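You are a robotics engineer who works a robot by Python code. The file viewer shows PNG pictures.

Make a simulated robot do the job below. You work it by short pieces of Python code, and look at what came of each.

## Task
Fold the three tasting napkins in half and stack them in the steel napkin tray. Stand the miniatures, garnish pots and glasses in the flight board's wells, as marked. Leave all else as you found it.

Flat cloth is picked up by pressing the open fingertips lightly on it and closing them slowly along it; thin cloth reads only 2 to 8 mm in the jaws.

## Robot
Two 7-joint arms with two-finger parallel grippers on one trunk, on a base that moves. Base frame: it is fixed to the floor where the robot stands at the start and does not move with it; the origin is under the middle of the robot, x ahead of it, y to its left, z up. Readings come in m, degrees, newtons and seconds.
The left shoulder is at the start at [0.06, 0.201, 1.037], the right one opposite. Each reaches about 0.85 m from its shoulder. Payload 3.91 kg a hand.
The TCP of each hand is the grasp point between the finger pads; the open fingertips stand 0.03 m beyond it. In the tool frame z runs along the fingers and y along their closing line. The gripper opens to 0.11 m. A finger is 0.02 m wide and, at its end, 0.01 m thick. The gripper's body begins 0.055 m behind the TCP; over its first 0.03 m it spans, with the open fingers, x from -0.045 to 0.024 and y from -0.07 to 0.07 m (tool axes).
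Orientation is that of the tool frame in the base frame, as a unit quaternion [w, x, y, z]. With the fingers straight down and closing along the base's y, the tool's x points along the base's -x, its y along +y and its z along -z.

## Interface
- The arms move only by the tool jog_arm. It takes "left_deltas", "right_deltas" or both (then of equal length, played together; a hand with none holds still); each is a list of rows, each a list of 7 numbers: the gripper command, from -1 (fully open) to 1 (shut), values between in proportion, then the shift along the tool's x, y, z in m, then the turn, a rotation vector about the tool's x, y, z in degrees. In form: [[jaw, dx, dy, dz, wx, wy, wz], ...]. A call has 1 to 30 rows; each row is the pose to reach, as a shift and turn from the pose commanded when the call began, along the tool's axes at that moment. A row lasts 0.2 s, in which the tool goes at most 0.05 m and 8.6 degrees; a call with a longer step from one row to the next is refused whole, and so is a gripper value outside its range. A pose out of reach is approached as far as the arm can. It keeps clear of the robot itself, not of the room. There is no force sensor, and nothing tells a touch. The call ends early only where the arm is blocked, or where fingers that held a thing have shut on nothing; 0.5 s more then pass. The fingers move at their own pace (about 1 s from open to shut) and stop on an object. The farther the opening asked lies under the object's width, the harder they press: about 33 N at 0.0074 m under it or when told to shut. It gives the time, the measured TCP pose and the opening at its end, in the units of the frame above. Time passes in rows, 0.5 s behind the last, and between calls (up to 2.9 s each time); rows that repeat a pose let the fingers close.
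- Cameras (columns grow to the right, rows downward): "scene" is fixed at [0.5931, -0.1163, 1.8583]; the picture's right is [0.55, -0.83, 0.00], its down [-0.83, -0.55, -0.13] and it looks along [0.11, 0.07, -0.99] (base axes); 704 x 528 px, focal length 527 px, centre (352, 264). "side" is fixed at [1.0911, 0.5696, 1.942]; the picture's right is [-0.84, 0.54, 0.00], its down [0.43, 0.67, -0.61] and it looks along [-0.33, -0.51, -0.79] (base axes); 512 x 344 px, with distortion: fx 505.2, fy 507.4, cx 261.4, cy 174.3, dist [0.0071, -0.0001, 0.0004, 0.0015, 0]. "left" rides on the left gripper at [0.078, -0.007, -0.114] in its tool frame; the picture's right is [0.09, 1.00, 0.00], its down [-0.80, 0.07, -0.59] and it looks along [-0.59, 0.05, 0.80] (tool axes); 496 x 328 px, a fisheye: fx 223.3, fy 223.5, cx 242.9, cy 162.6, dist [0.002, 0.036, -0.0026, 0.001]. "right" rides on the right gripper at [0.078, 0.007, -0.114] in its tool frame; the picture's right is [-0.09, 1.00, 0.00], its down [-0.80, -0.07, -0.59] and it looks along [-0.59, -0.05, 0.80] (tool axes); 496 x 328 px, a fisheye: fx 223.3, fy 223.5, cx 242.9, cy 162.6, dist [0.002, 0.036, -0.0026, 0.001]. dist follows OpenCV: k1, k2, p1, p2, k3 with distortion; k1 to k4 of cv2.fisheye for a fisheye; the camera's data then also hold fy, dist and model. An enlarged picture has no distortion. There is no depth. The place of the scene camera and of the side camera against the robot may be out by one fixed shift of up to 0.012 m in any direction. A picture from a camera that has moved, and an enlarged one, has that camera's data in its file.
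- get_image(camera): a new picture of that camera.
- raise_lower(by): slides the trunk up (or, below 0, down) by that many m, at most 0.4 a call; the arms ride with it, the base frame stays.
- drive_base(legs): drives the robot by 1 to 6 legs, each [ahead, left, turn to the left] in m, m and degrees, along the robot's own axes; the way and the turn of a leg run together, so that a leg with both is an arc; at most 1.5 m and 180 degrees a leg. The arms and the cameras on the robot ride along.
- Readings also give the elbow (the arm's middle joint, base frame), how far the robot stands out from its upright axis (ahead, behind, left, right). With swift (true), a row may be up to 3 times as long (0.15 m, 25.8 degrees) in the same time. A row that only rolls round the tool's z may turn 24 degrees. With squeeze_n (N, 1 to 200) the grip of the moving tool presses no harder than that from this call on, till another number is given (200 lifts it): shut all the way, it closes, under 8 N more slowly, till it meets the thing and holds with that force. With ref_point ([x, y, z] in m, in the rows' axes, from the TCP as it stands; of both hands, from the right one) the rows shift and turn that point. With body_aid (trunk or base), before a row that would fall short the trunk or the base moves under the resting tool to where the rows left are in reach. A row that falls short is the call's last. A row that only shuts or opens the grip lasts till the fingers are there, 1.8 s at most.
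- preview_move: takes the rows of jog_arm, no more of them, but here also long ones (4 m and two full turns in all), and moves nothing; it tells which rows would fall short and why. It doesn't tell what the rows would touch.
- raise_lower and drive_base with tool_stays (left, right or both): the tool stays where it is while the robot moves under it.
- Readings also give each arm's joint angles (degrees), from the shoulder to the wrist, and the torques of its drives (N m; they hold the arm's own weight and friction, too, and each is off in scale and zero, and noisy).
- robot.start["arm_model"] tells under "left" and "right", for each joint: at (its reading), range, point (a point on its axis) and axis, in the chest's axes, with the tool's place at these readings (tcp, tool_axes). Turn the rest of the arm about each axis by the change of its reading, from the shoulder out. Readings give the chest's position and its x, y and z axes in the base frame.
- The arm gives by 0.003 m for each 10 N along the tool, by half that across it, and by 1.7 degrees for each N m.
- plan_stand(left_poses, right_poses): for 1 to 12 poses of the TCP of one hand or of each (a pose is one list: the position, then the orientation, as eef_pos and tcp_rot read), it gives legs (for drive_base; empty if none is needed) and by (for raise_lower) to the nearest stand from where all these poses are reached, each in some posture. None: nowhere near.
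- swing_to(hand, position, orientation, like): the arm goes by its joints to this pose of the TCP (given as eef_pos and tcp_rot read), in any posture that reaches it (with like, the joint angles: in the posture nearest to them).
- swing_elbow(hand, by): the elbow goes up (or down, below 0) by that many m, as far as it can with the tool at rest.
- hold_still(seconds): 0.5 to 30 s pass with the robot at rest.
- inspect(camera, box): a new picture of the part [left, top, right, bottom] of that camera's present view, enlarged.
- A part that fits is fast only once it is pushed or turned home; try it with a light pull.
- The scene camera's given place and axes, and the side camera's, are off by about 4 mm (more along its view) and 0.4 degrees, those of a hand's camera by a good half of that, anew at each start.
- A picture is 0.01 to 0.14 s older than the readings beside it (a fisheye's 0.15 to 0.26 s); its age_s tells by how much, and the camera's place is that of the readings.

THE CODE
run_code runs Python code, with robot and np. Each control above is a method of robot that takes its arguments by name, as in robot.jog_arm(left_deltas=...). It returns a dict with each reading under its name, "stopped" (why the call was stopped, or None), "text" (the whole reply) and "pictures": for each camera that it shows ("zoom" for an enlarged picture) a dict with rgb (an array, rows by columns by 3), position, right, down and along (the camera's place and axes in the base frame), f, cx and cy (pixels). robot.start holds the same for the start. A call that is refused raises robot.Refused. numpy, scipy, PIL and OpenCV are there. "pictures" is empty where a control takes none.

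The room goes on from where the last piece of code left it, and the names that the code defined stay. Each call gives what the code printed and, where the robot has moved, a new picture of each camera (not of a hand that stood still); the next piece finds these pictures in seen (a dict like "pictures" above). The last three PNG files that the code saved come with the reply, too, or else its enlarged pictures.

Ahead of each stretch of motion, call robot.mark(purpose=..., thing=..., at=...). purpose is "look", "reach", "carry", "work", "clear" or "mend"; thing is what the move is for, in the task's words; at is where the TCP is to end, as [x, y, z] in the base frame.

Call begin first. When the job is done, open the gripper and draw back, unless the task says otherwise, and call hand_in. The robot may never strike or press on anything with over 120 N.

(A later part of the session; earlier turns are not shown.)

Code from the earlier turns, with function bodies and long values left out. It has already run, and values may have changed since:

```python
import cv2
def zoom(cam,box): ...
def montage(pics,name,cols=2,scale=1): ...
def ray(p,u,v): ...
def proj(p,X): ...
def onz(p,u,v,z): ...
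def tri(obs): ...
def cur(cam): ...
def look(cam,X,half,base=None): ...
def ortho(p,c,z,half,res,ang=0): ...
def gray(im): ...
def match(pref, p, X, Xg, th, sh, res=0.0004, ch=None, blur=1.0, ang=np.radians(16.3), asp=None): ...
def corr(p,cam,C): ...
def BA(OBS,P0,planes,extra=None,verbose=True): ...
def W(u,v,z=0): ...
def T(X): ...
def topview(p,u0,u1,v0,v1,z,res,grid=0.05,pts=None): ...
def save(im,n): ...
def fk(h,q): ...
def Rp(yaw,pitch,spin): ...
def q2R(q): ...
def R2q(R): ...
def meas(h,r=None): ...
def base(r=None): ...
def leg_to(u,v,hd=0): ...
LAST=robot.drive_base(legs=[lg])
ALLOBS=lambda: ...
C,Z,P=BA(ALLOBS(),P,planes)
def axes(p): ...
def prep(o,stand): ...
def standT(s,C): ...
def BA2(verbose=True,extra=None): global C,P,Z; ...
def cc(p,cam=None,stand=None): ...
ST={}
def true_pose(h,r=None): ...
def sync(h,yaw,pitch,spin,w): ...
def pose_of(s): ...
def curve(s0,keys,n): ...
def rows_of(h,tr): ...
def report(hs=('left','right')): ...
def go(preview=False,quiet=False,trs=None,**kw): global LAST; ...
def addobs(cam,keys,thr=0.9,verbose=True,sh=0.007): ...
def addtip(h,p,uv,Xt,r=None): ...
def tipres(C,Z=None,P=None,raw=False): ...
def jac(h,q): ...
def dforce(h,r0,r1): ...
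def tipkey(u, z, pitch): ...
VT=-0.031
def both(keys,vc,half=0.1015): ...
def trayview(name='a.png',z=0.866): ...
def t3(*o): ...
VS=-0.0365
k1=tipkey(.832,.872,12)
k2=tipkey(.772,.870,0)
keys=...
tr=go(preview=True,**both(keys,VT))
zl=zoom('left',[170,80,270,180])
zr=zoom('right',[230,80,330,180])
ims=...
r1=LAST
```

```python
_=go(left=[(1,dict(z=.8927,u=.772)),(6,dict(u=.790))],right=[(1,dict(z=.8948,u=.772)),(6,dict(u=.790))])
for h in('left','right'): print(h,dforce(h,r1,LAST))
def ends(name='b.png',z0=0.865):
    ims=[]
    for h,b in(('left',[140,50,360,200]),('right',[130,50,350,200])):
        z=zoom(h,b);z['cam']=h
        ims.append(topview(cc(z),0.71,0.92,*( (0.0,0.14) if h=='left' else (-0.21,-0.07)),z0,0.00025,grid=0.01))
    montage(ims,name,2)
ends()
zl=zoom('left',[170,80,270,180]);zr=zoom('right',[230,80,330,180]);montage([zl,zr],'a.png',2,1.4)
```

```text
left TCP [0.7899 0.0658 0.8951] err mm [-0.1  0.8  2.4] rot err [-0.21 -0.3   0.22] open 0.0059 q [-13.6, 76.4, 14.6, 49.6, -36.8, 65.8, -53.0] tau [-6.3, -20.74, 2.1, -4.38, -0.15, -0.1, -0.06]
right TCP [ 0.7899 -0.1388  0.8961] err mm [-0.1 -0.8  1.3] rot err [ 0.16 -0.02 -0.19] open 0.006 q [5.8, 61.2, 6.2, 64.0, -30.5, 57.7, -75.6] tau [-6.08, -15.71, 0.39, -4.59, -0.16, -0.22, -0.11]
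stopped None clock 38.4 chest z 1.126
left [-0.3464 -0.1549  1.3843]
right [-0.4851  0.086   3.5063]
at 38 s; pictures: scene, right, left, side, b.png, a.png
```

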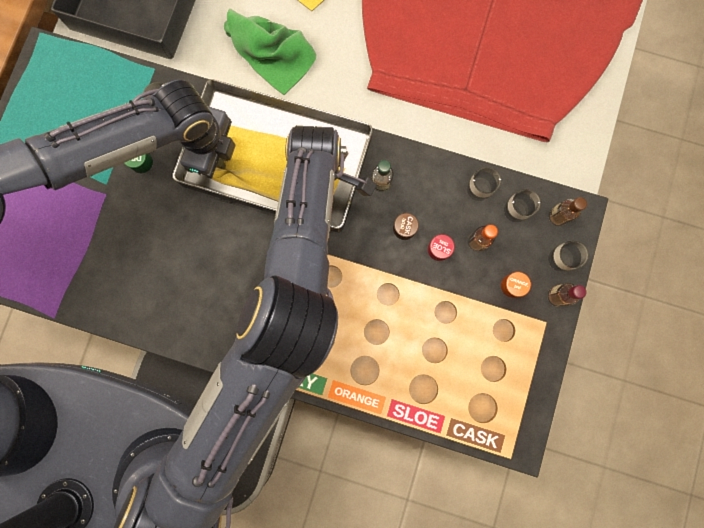

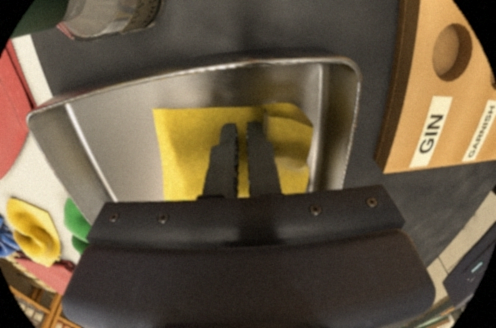

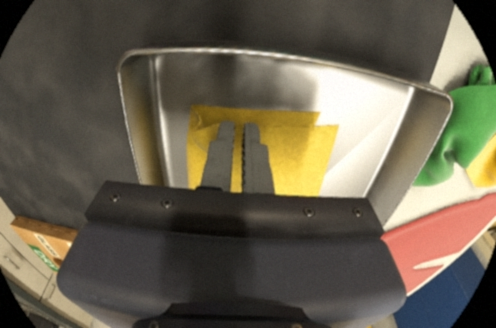

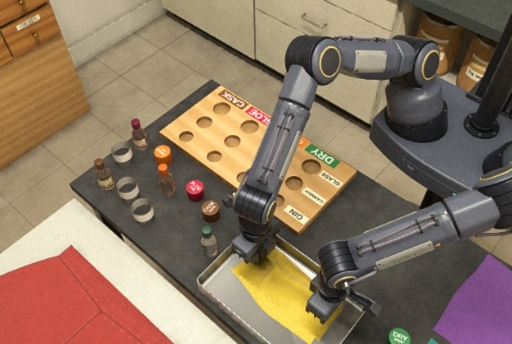

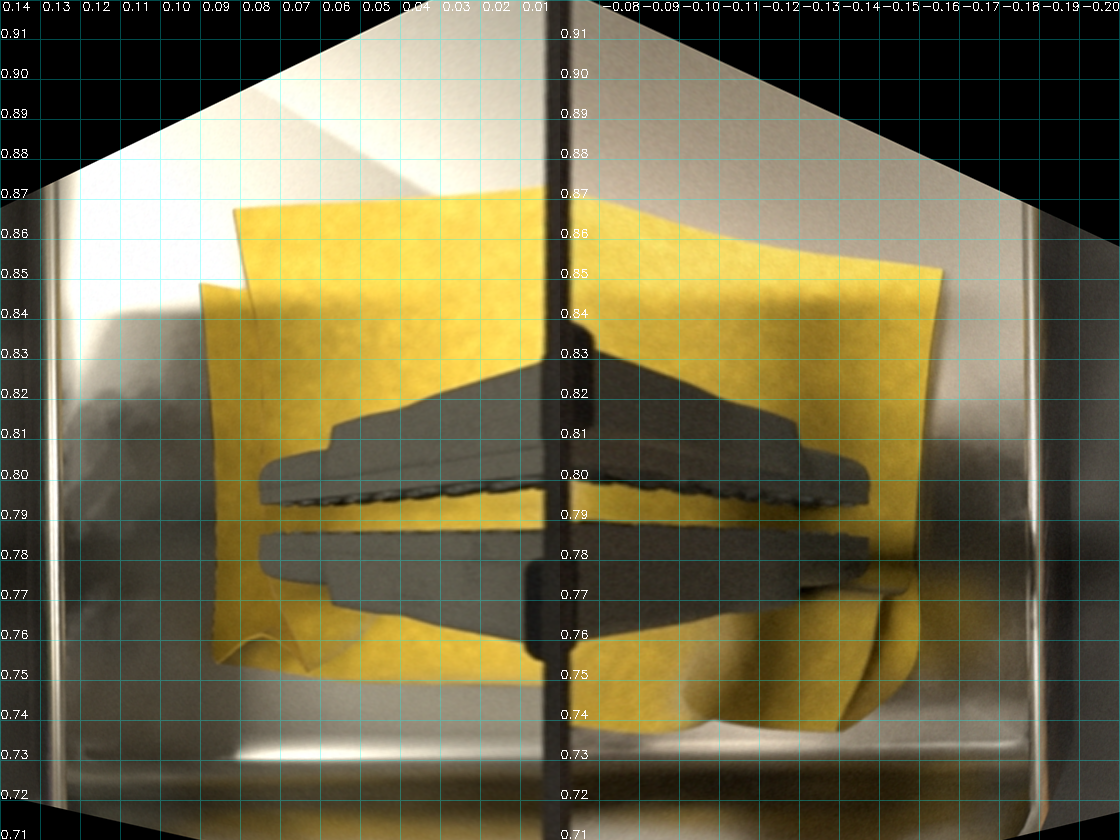

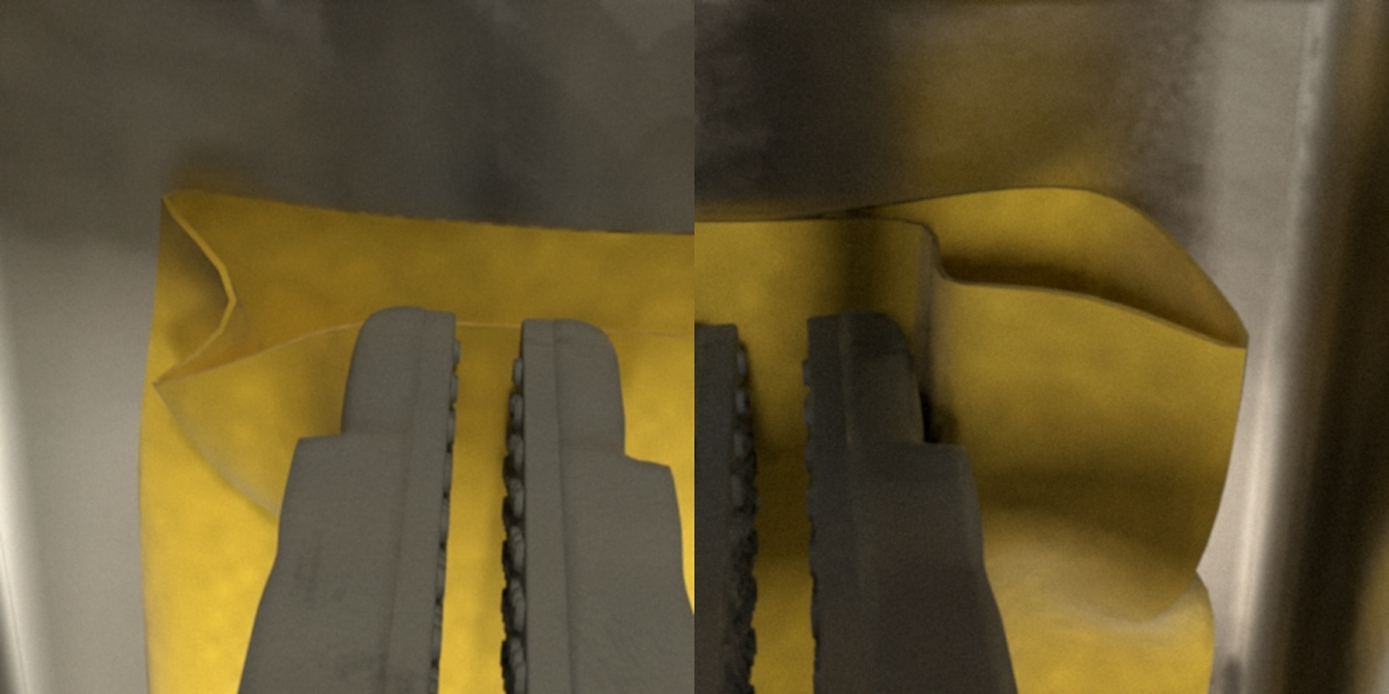

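```python
def spread(z0,u0,w0,w1,n,pitch,ufar1):
    # far fingertip stays on the cloth (TCP z0 when upright), moving from u0+w0/2 to ufar1
    ks=[]
    for i in range(n+1):
        f=i/n;w=w0+(w1-w0)*f;a=np.radians(pitch)
        uf=u0+w0/2+(ufar1-u0-w0/2)*f
        d=tipkey(uf-w/2*np.cos(a),z0-.03-(w/2+.006)*np.sin(a),pitch);d['w']=w;ks.append((2+i,d))
    return ks
kl=spread(.8925,.790,.006,.056,8,-5,.813);kr=spread(.8947,.790,.006,.056,8,-5,.813)
kl.append((11,kl[-1][1]));kr.append((11,kr[-1][1]))
tr=go(preview=True,left=kl,right=kr)
_=go(left=kl,right=kr)
for h in('left','right'): print(h,dforce(h,r1,LAST))
ends()
zl=zoom('left',[170,80,270,180]);zr=zoom('right',[230,80,330,180]);montage([zl,zr],'a.png',2,1.4)
```

```text
left rows 11 max step 0.0013 2.5
right rows 11 max step 0.0014 2.5
every row is in reach
left TCP [0.7883 0.0652 0.8978] err mm [0.6 0.2 2.5] rot err [-0.16 -0.39  0.16] open 0.0557 q [-13.6, 79.3, 15.8, 42.8, -34.5, 73.4, -56.3] tau [-6.59, -21.0, 1.38, -3.83, -0.07, 0.08, 0.0]
right TCP [ 0.7887 -0.1385  0.8992] err mm [ 0.9 -0.5  1.7] rot err [-0.19  0.02 -0.  ] open 0.0555 q [5.5, 63.6, 6.6, 58.4, -29.1, 65.6, -77.6] tau [-6.25, -16.72, 0.03, -4.06, -0.15, 0.12, -0.04]
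stopped None clock 40.9 chest z 1.126
left [ 1.4307 -1.1294  0.4378]
right [2.4383 0.6186 0.7861]
at 41 s; pictures: scene, right, left, side, b.png, a.png
```

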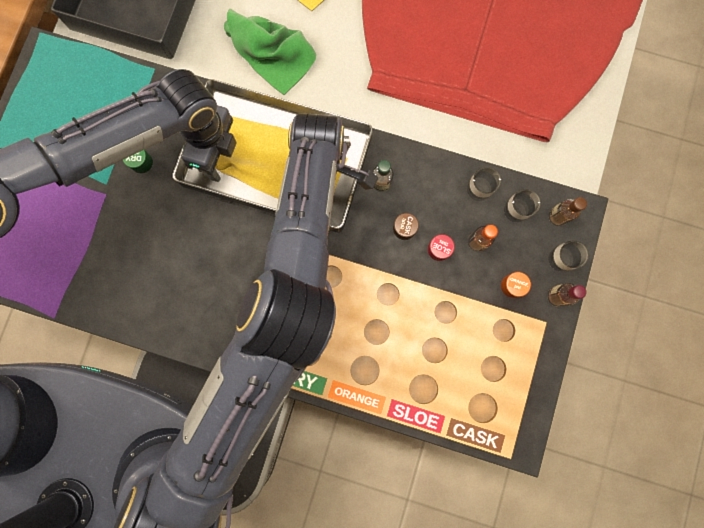

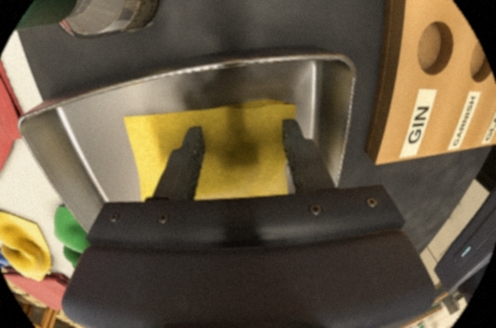

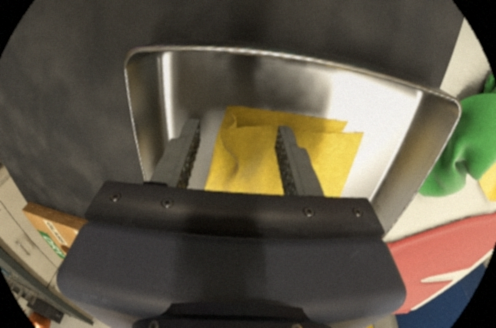

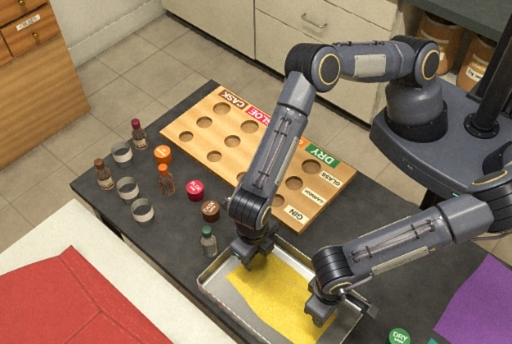

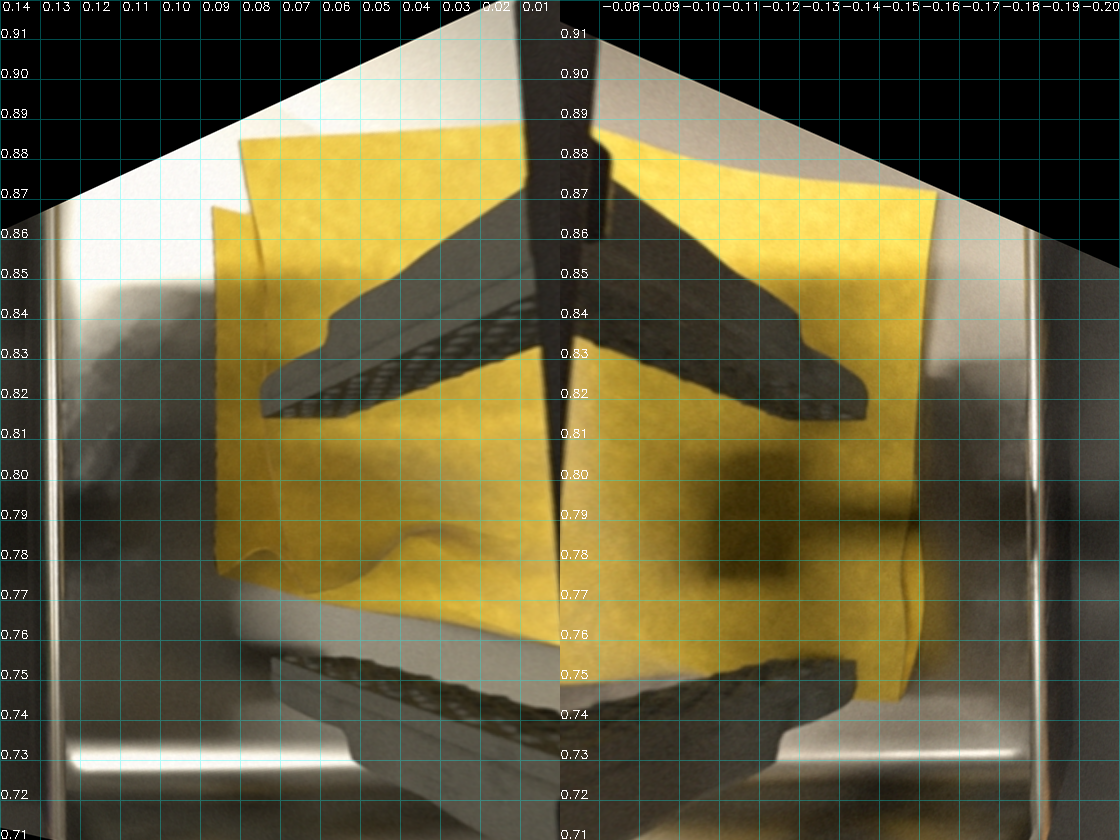

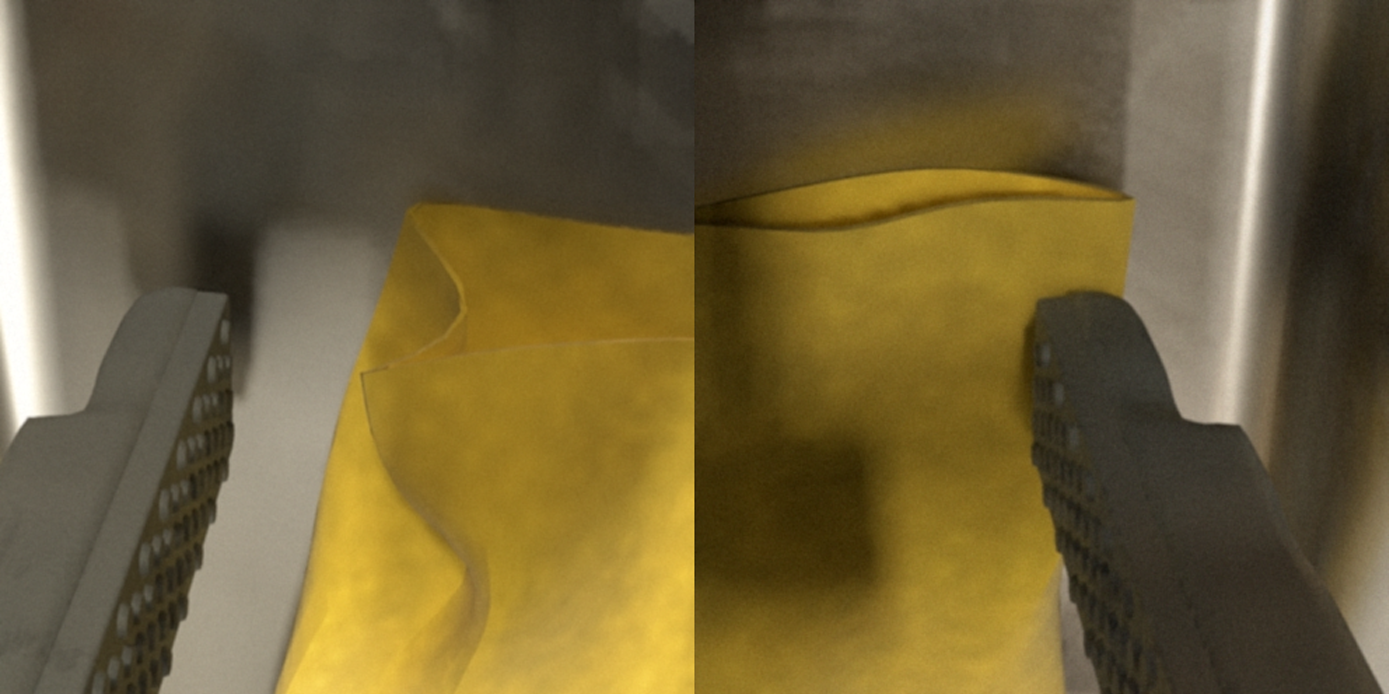

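```python
def napkin_targets(NR):
    d=T(P[NR])-T(P['yNR']);return (.5525+d[0],.182+d[1]),(.548+d[0],-.021+d[1])
gl,gr=napkin_targets('pNR');print(gl,gr)
def to_napkin(g,s0,n=22):
    return [(2,dict(u=s0['u'],v=s0['v'],pitch=s0['pitch'])),(3,dict(w=s0['w'])),(6,dict(z=.975)),(11,dict(z=.99)),(14,dict(pitch=0,w=.046)),(n-3,dict(u=g[0],v=g[1])),(n,dict(z=.906))]
kl=to_napkin(gl,ST['left']);kr=to_napkin(gr,ST['right'])
tr=go(preview=True,left=kl,right=kr)
for a,s in zip(tr['left'],tr['right']): print(np.round([a['u'],a['v'],s['u'],s['v'],s['z']-.03],3))
```

```text
(np.float64(0.5440008626525824), np.float64(0.48735249422594235)) (np.float64(0.5395008626525825), np.float64(0.28435249422594233))
left rows 22 max step 0.043 0.62
right rows 22 max step 0.0432 0.62
every row is in reach
[ 0.788  0.065  0.788 -0.138  0.873]
[ 0.788  0.065  0.788 -0.138  0.886]
[ 0.785  0.069  0.785 -0.134  0.903]
[ 0.778  0.081  0.778 -0.122  0.921]
[ 0.768  0.1    0.767 -0.103  0.936]
[ 0.754  0.124  0.753 -0.079  0.945]
[ 0.737  0.153  0.736 -0.05   0.95 ]
[ 0.718  0.186  0.717 -0.017  0.954]
[0.698 0.221 0.696 0.018 0.957]
[0.677 0.258 0.675 0.055 0.959]
[0.655 0.295 0.653 0.092 0.96 ]
[0.634 0.331 0.631 0.128 0.958]
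[0.614 0.367 0.61  0.164 0.953]
[0.595 0.399 0.591 0.196 0.945]
[0.578 0.428 0.574 0.225 0.935]
[0.564 0.453 0.56  0.25  0.924]
[0.553 0.471 0.549 0.268 0.912]
[0.546 0.483 0.542 0.28  0.901]
[0.544 0.487 0.54  0.284 0.891]
[0.544 0.487 0.54  0.284 0.883]
[0.544 0.487 0.54  0.284 0.878]
[0.544 0.487 0.54  0.284 0.876]
at 41 s; pictures: scene, side
```

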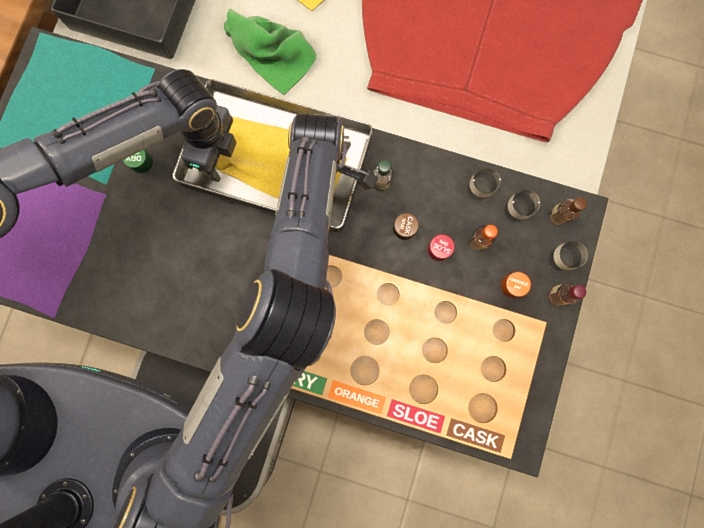

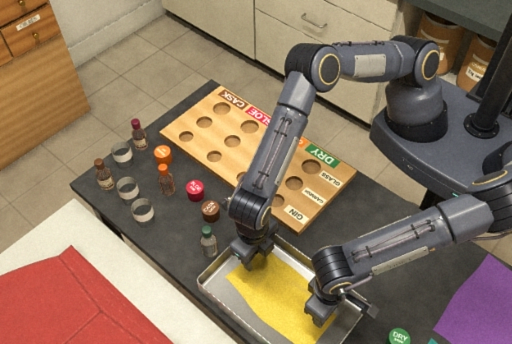

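```python
robot.mark(purpose='reach',thing='purple tasting napkin',at=list(W(gl[0],gl[1],.891)))
_=go(left=kl,right=kr)
trayview('a.png')
ims=[]
for h in('left','right'):
    z=zoom(h,[70,40,420,200]);z['cam']=h
    ims.append(topview(cc(z),0.39,0.70,*( (0.44,0.55) if h=='left' else (0.23,0.34)),0.8615,0.0003,grid=0.01))
montage(ims,'b.png',2)
save(cv2.resize(zoom('side',[215,235,365,344])['rgb'],None,fx=2.4,fy=2.4),'c.png')
```

```text
left TCP [0.5424 0.4872 0.9055] err mm [-1.6 -0.2 -0.5] rot err [-0.09 -0.07  0.22] open 0.0459 q [39.2, 28.7, 7.8, 112.2, -38.5, 34.0, -91.0] tau [-3.32, -15.43, 1.37, -2.73, -0.12, -0.08, -0.02]
right TCP [0.5393 0.2847 0.9065] err mm [-0.2  0.4  0.5] rot err [-0.12  0.34 -0.19] open 0.0456 q [-45.5, 70.4, 9.0, 78.8, -27.7, 50.7, -19.0] tau [-4.73, -17.57, 0.44, -4.75, -0.19, -0.13, -0.06]
stopped None clock 46.4 chest z 1.1264
at 46 s; pictures: scene, right, left, side, a.png, b.png, c.png
```

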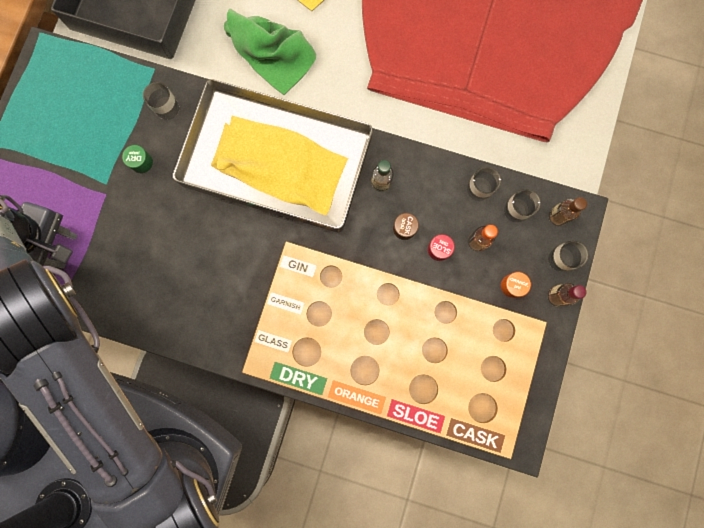

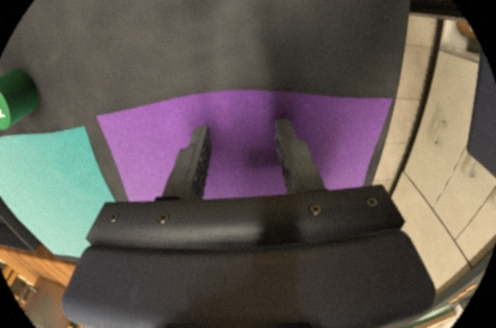

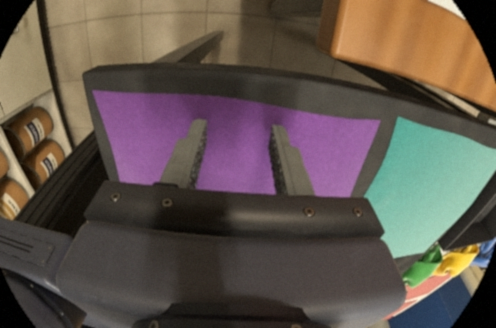

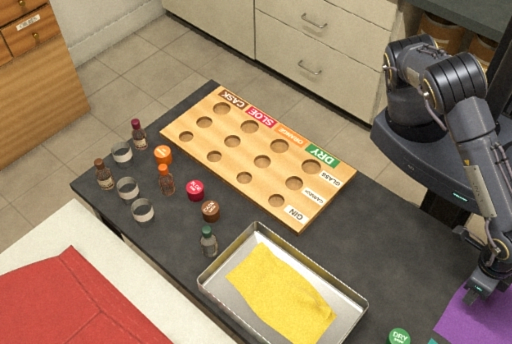

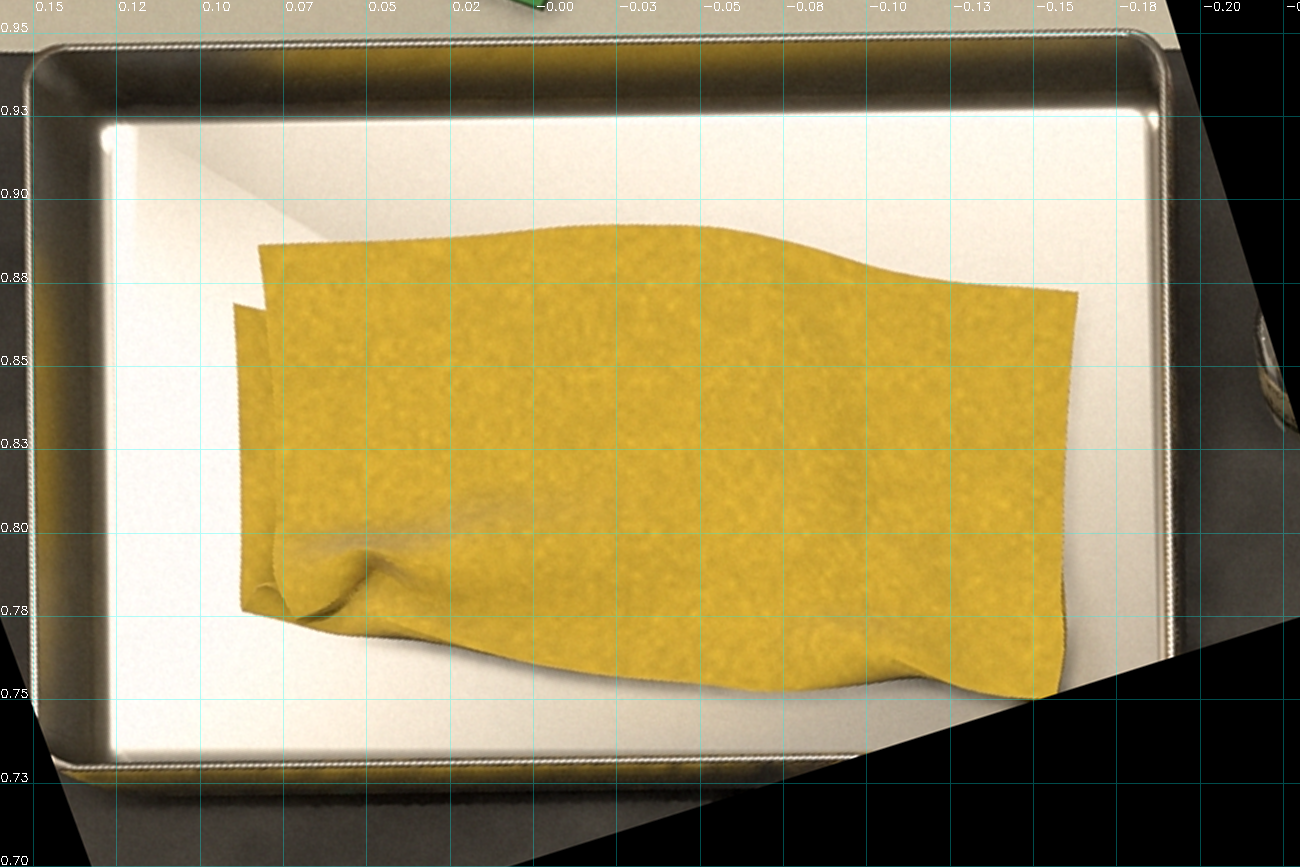

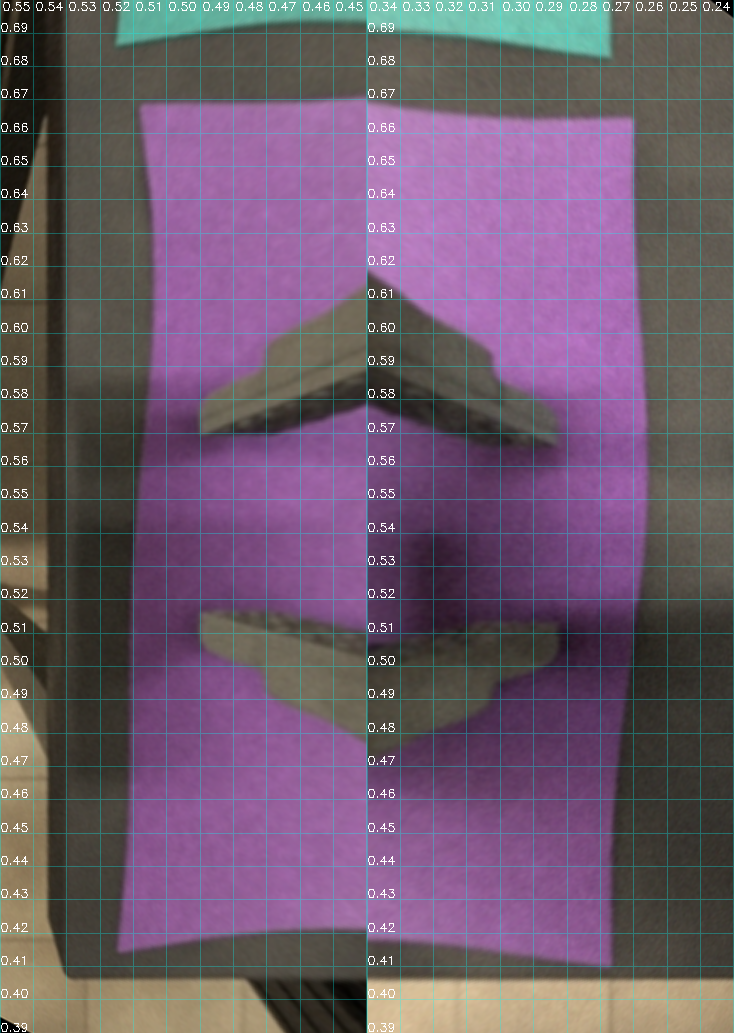

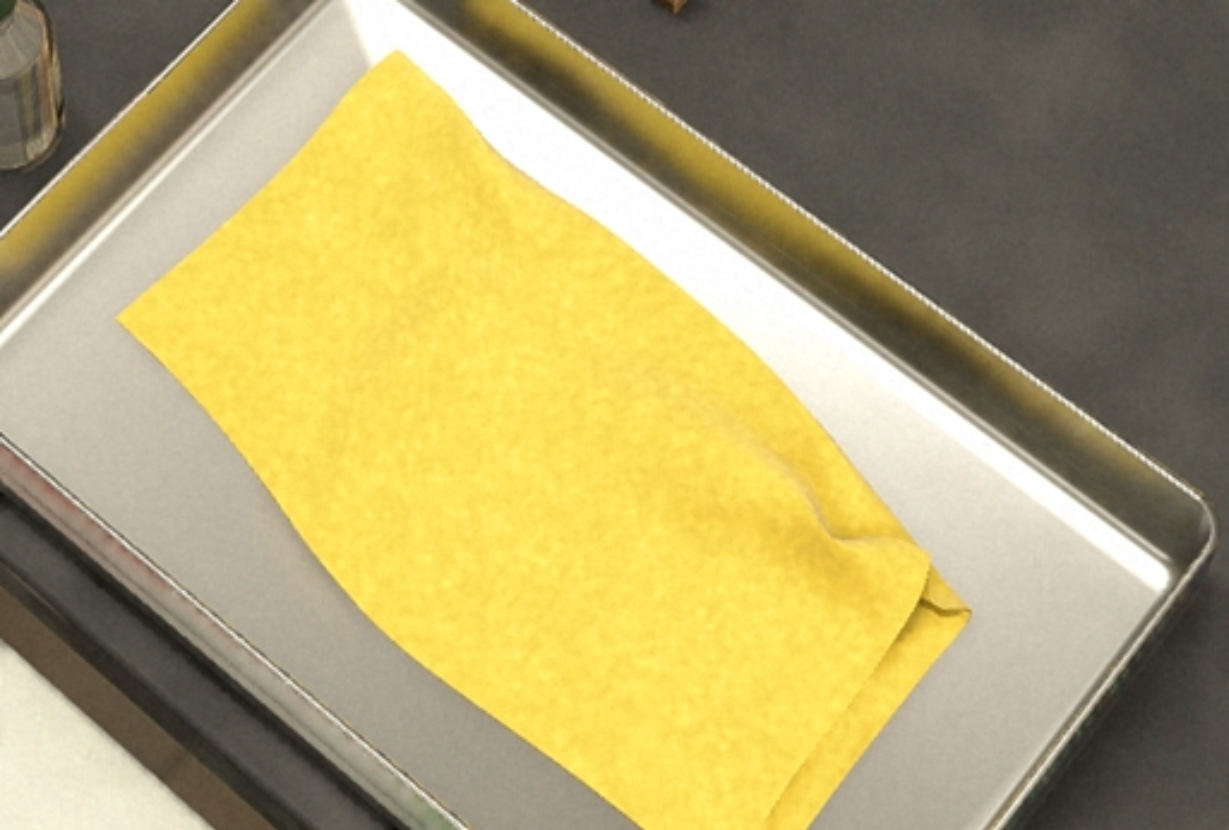

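```python
r1=LAST
robot.mark(purpose='reach',thing='purple tasting napkin',at=list(W(gl[0],gl[1],.891)))
def pinch(ul,ur,vl,vr,zl_=.8893,zr_=.8893):
    go(left=[(3,dict(u=ul,v=vl)),(4,dict(z=zl_)),(5,dict(w=.046)),(14,dict(w=0)),(15,dict(w=0))],right=[(3,dict(u=ur,v=vr)),(4,dict(z=zr_)),(5,dict(w=.046)),(14,dict(w=0)),(15,dict(w=0))])
pinch(.5448,.539,.488,.2835,.8895,.889)
for h in('left','right'): print(h,dforce(h,r1,LAST))
zl=zoom('left',[120,40,370,210]);zr=zoom('right',[120,40,370,210]);montage([zl,zr],'a.png',2,1.4)
```

```text
left TCP [0.5426 0.4878 0.891 ] err mm [-2.2 -0.2  1.5] rot err [-0.07  0.09  0.22] open 0.0016 q [38.8, 31.1, 6.6, 111.6, -39.8, 32.3, -89.9] tau [-3.0, -12.68, 2.19, -3.25, 0.04, -0.59, -0.06]
right TCP [0.5394 0.284  0.8915] err mm [0.4 0.5 2.5] rot err [-0.07  0.09 -0.03] open 0.002 q [-45.4, 72.0, 8.3, 78.9, -28.3, 48.7, -18.6] tau [-4.1, -14.96, 0.06, -3.46, -0.06, 0.18, -0.08]
stopped None clock 51.3 chest z 1.1264
left [-4.2165 -0.0107  9.0875]
right [0.649  0.6543 4.8408]
at 51 s; pictures: scene, right, left, side, a.png
```

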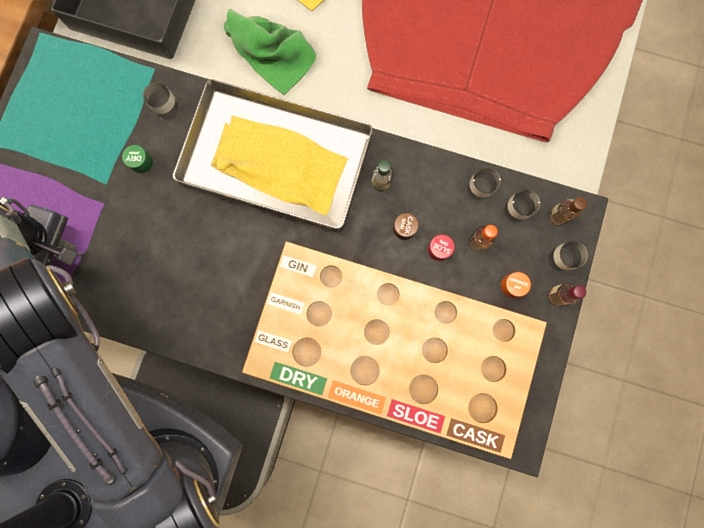

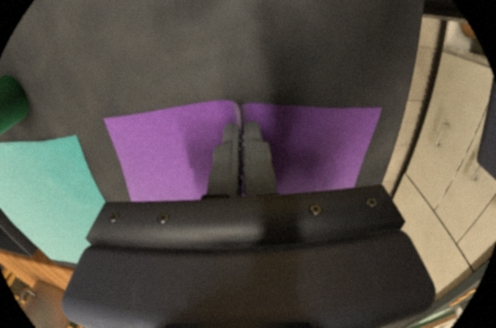

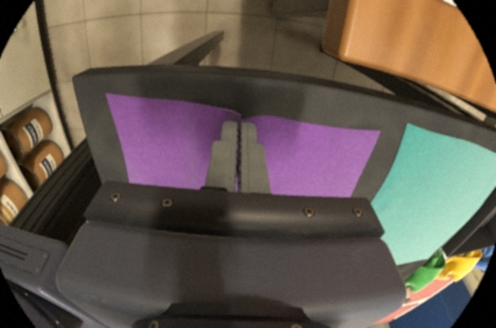

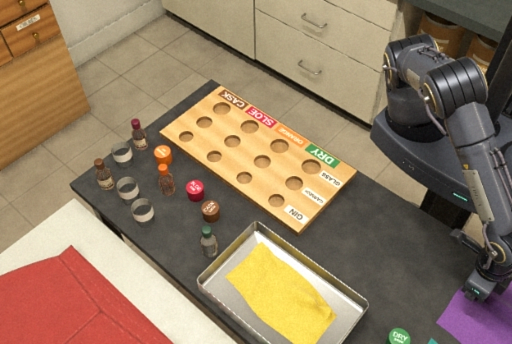

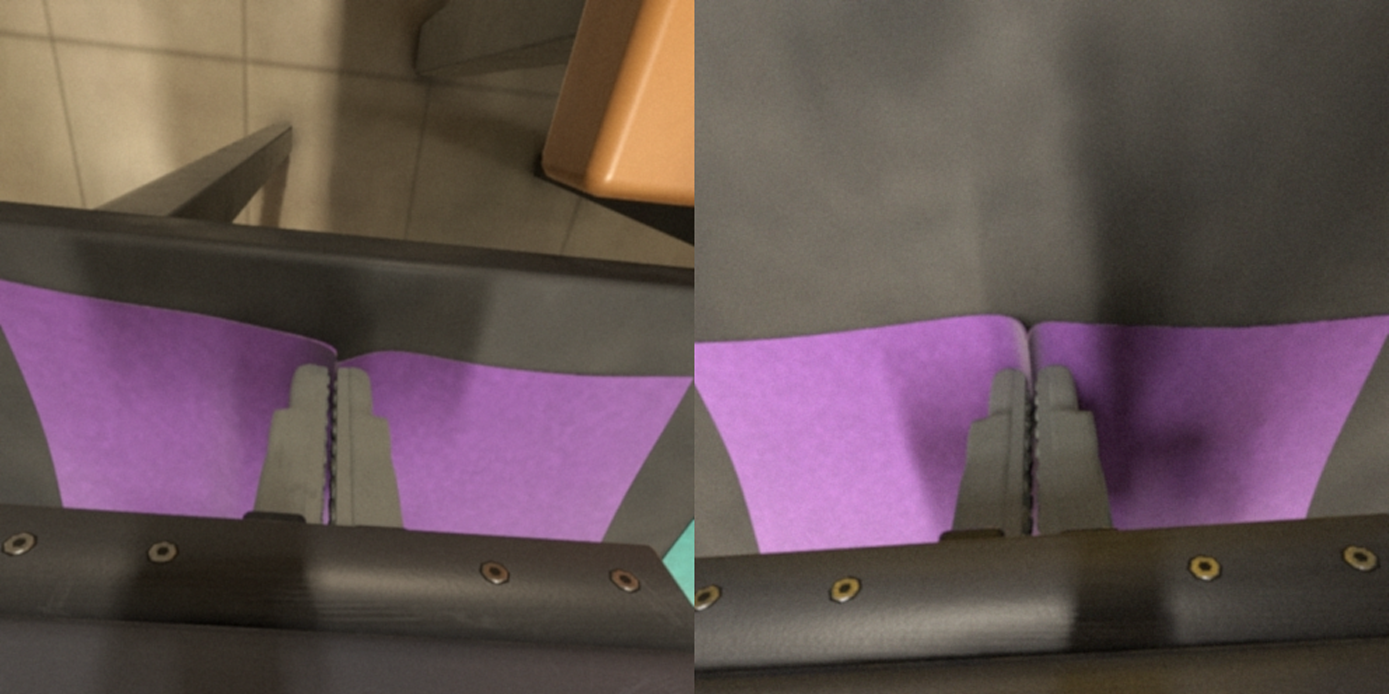

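```python
ims=[]
for h in('left','right'):
    z=zoom(h,[70,40,420,200]);z['cam']=h
    ims.append(topview(cc(z),0.39,0.70,*( (0.44,0.55) if h=='left' else (0.23,0.34)),0.8615,0.0003,grid=0.01))
montage(ims,'b.png',2)
zl=zoom('left',[200,85,280,165]);zr=zoom('right',[200,85,280,165]);montage([zl,zr],'a.png',2,1.4)
```

```text
at 51 s; pictures: b.png, a.png
```

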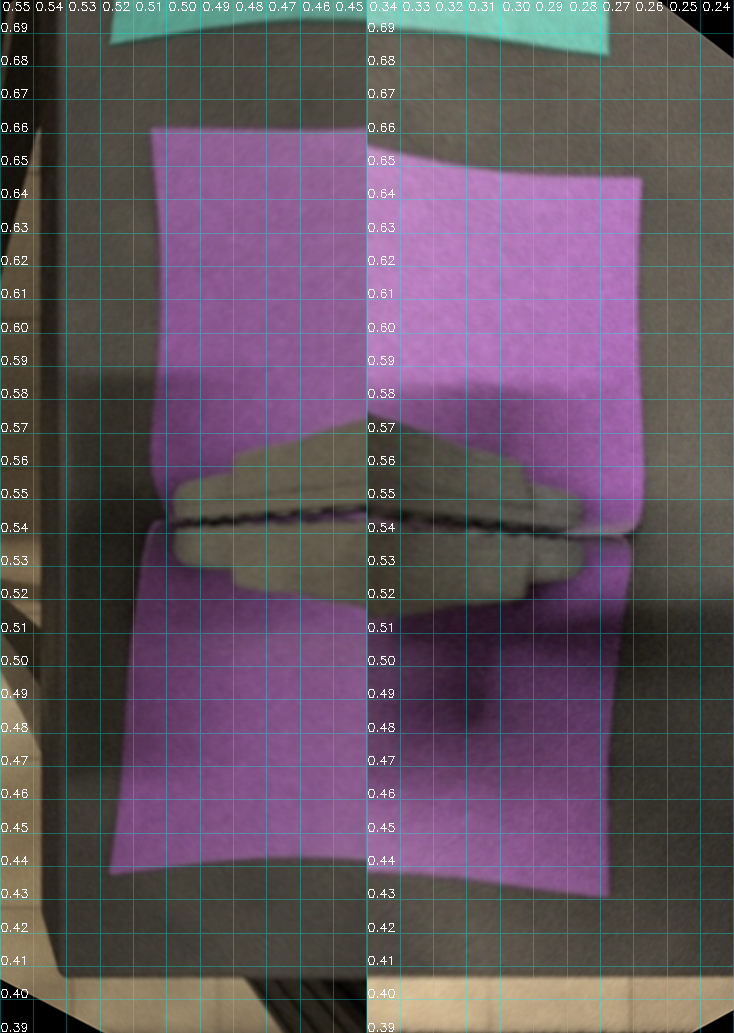

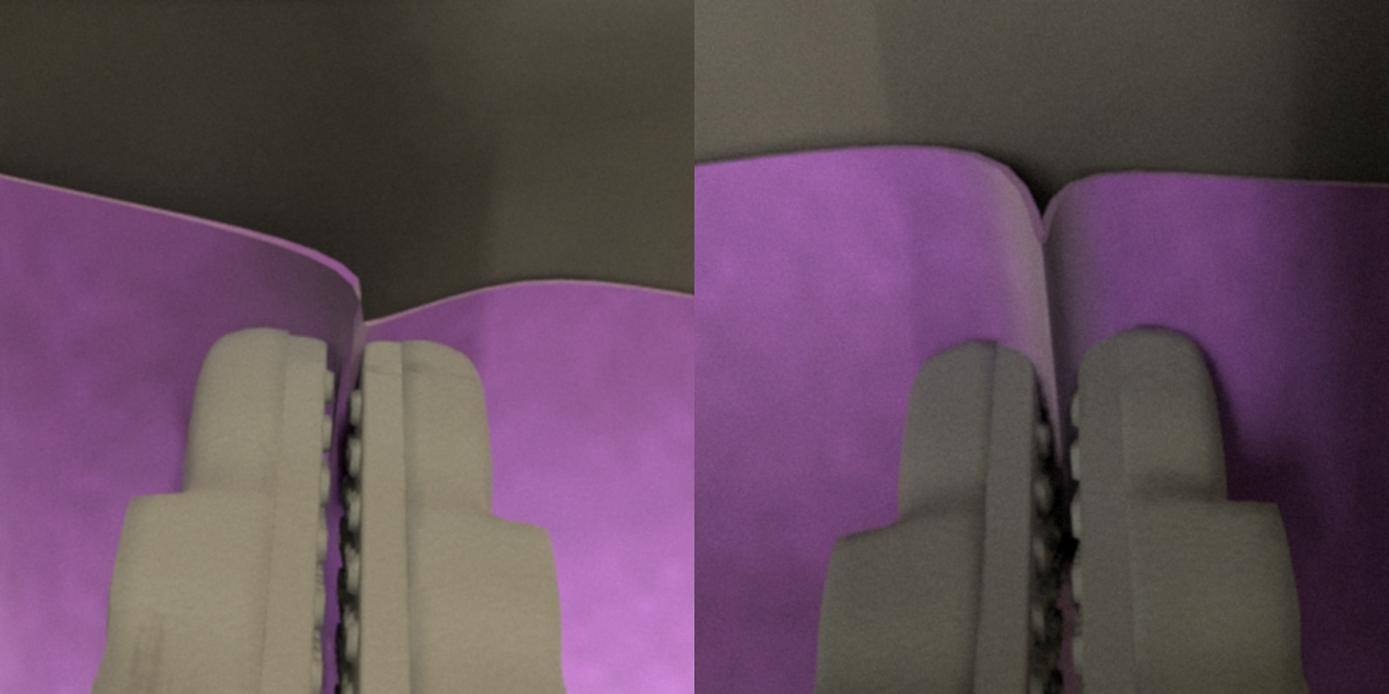

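```python
PT=50;VT=-0.033;HALF=.1032
e=tipkey(.885,.992,PT)
def carry(s0,vend,n0=6,n1=26,n2=29,zc=1.083):
    return [(n0,dict(u=s0['u'],v=s0['v'],pitch=0)),(n0+5,dict(z=zc)),(n1-4,dict(z=zc-.003)),(n1,dict(u=e['u'],v=vend,pitch=PT)),(n2,dict(z=e['z']))]
kl=carry(ST['left'],VT+HALF);kr=carry(ST['right'],VT-HALF)
tr=go(preview=True,left=kl,right=kr)
robot.mark(purpose='carry',thing='purple tasting napkin',at=list(W(e['u'],VT+HALF,e['z'])))
_=go(left=kl,right=kr)
zl=zoom('left',[130,30,330,200]);zr=zoom('right',[160,30,360,200]);montage([zl,zr],'a.png',2,1.4)
save(cv2.resize(zoom('side',[180,190,400,344])['rgb'],None,fx=2,fy=2),'b.png')
```

```text
left rows 29 max step 0.0392 3.74
right rows 29 max step 0.0396 3.74
every row is in reach
left TCP [0.862  0.0692 1.0131] err mm [-0.  -1.   1.8] rot err [ 0.1   0.15 -0.04] open 0.0016 q [-21.3, 59.9, 4.6, 76.2, -95.0, 33.6, 3.7] tau [-4.18, -20.49, 0.89, -5.59, -0.57, 0.52, -0.1]
right TCP [ 0.862  -0.1377  1.0109] err mm [-0.1 -1.5 -0.4] rot err [0.15 0.25 0.06] open 0.002 q [-21.9, 50.8, -36.0, 88.4, -56.6, -8.0, -29.9] tau [-4.42, -15.33, -3.4, -6.28, -0.11, 0.04, -0.12]
stopped None clock 57.6 chest z 1.1262
at 58 s; pictures: scene, right, left, side, a.png, b.png
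```

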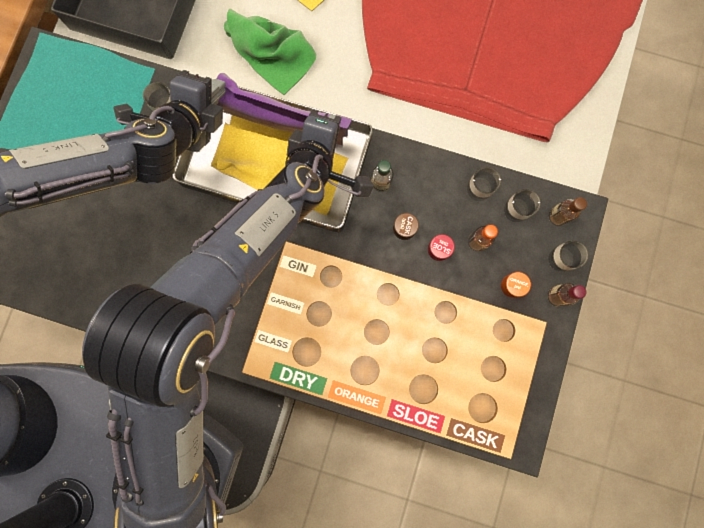

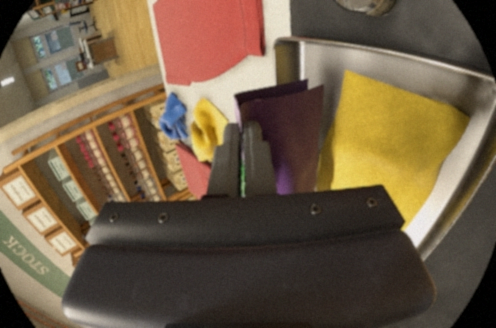

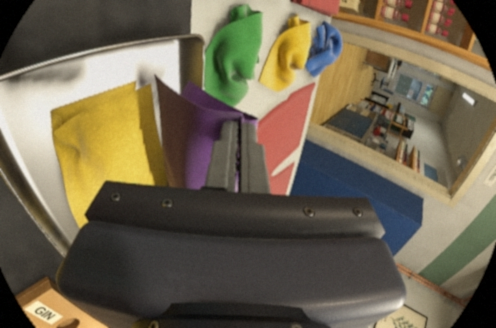

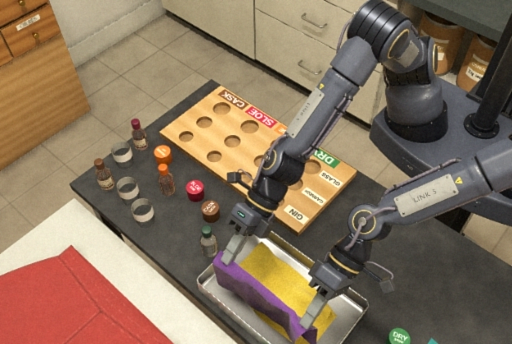

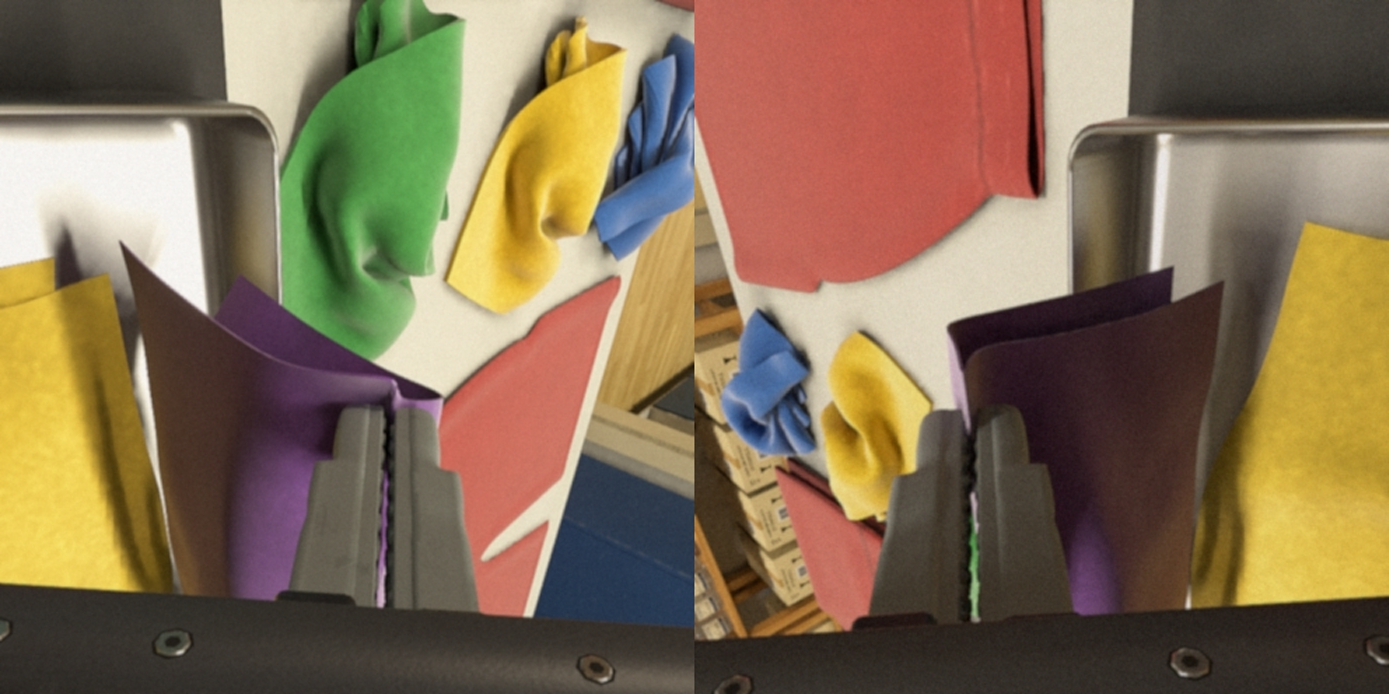

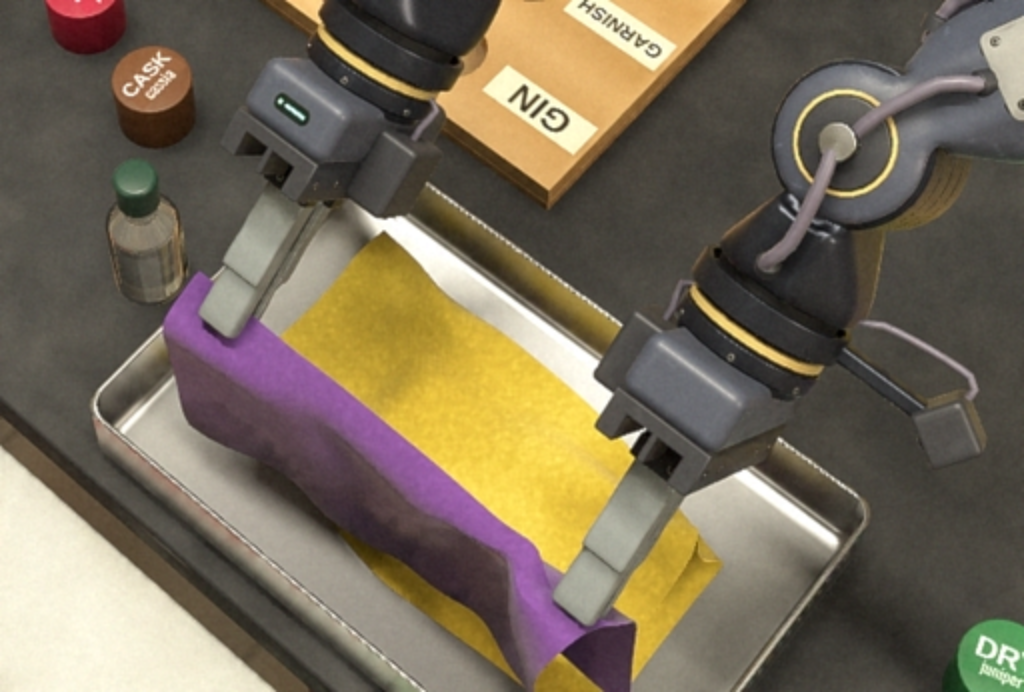

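```python
keys=[(3,tipkey(.874,.973,PT)),(6,tipkey(.848,.947,PT)),(9,tipkey(.819,.919,PT)),(13,tipkey(.792,.897,PT))]
e2=keys[-1][1]
tr=go(preview=True,**both(keys,VT))
robot.mark(purpose='work',thing='purple tasting napkin',at=list(W(e2['u'],VT+HALF,e2['z'])))
_=go(**both(keys,VT))
zl=zoom('left',[170,50,320,170]);zr=zoom('right',[170,50,320,170]);montage([zl,zr],'a.png',2,1.4)
trayview('b.png',0.868)
save(cv2.resize(zoom('side',[215,235,365,344])['rgb'],None,fx=2.4,fy=2.4),'c.png')
```

```text
left rows 13 max step 0.0142 0
right rows 13 max step 0.0142 0
every row is in reach
left TCP [0.7685 0.0694 0.9178] err mm [-0.5 -0.8  1.5] rot err [0.12 0.04 0.07] open 0.0016 q [-22.8, 63.9, 3.3, 96.0, -124.2, 41.5, 41.5] tau [-4.17, -18.56, 0.81, -3.53, -0.38, 0.91, -0.08]
right TCP [ 0.7686 -0.1373  0.916 ] err mm [-0.4 -1.1 -0.3] rot err [0.15 0.25 0.06] open 0.002 q [-33.4, 67.3, -54.6, 108.4, -27.2, -36.2, -42.7] tau [-4.39, -13.37, -5.65, -2.77, 0.47, -0.44, -0.14]
stopped None clock 61.2 chest z 1.1262
at 61 s; pictures: scene, right, left, side, a.png, b.png, c.png
```

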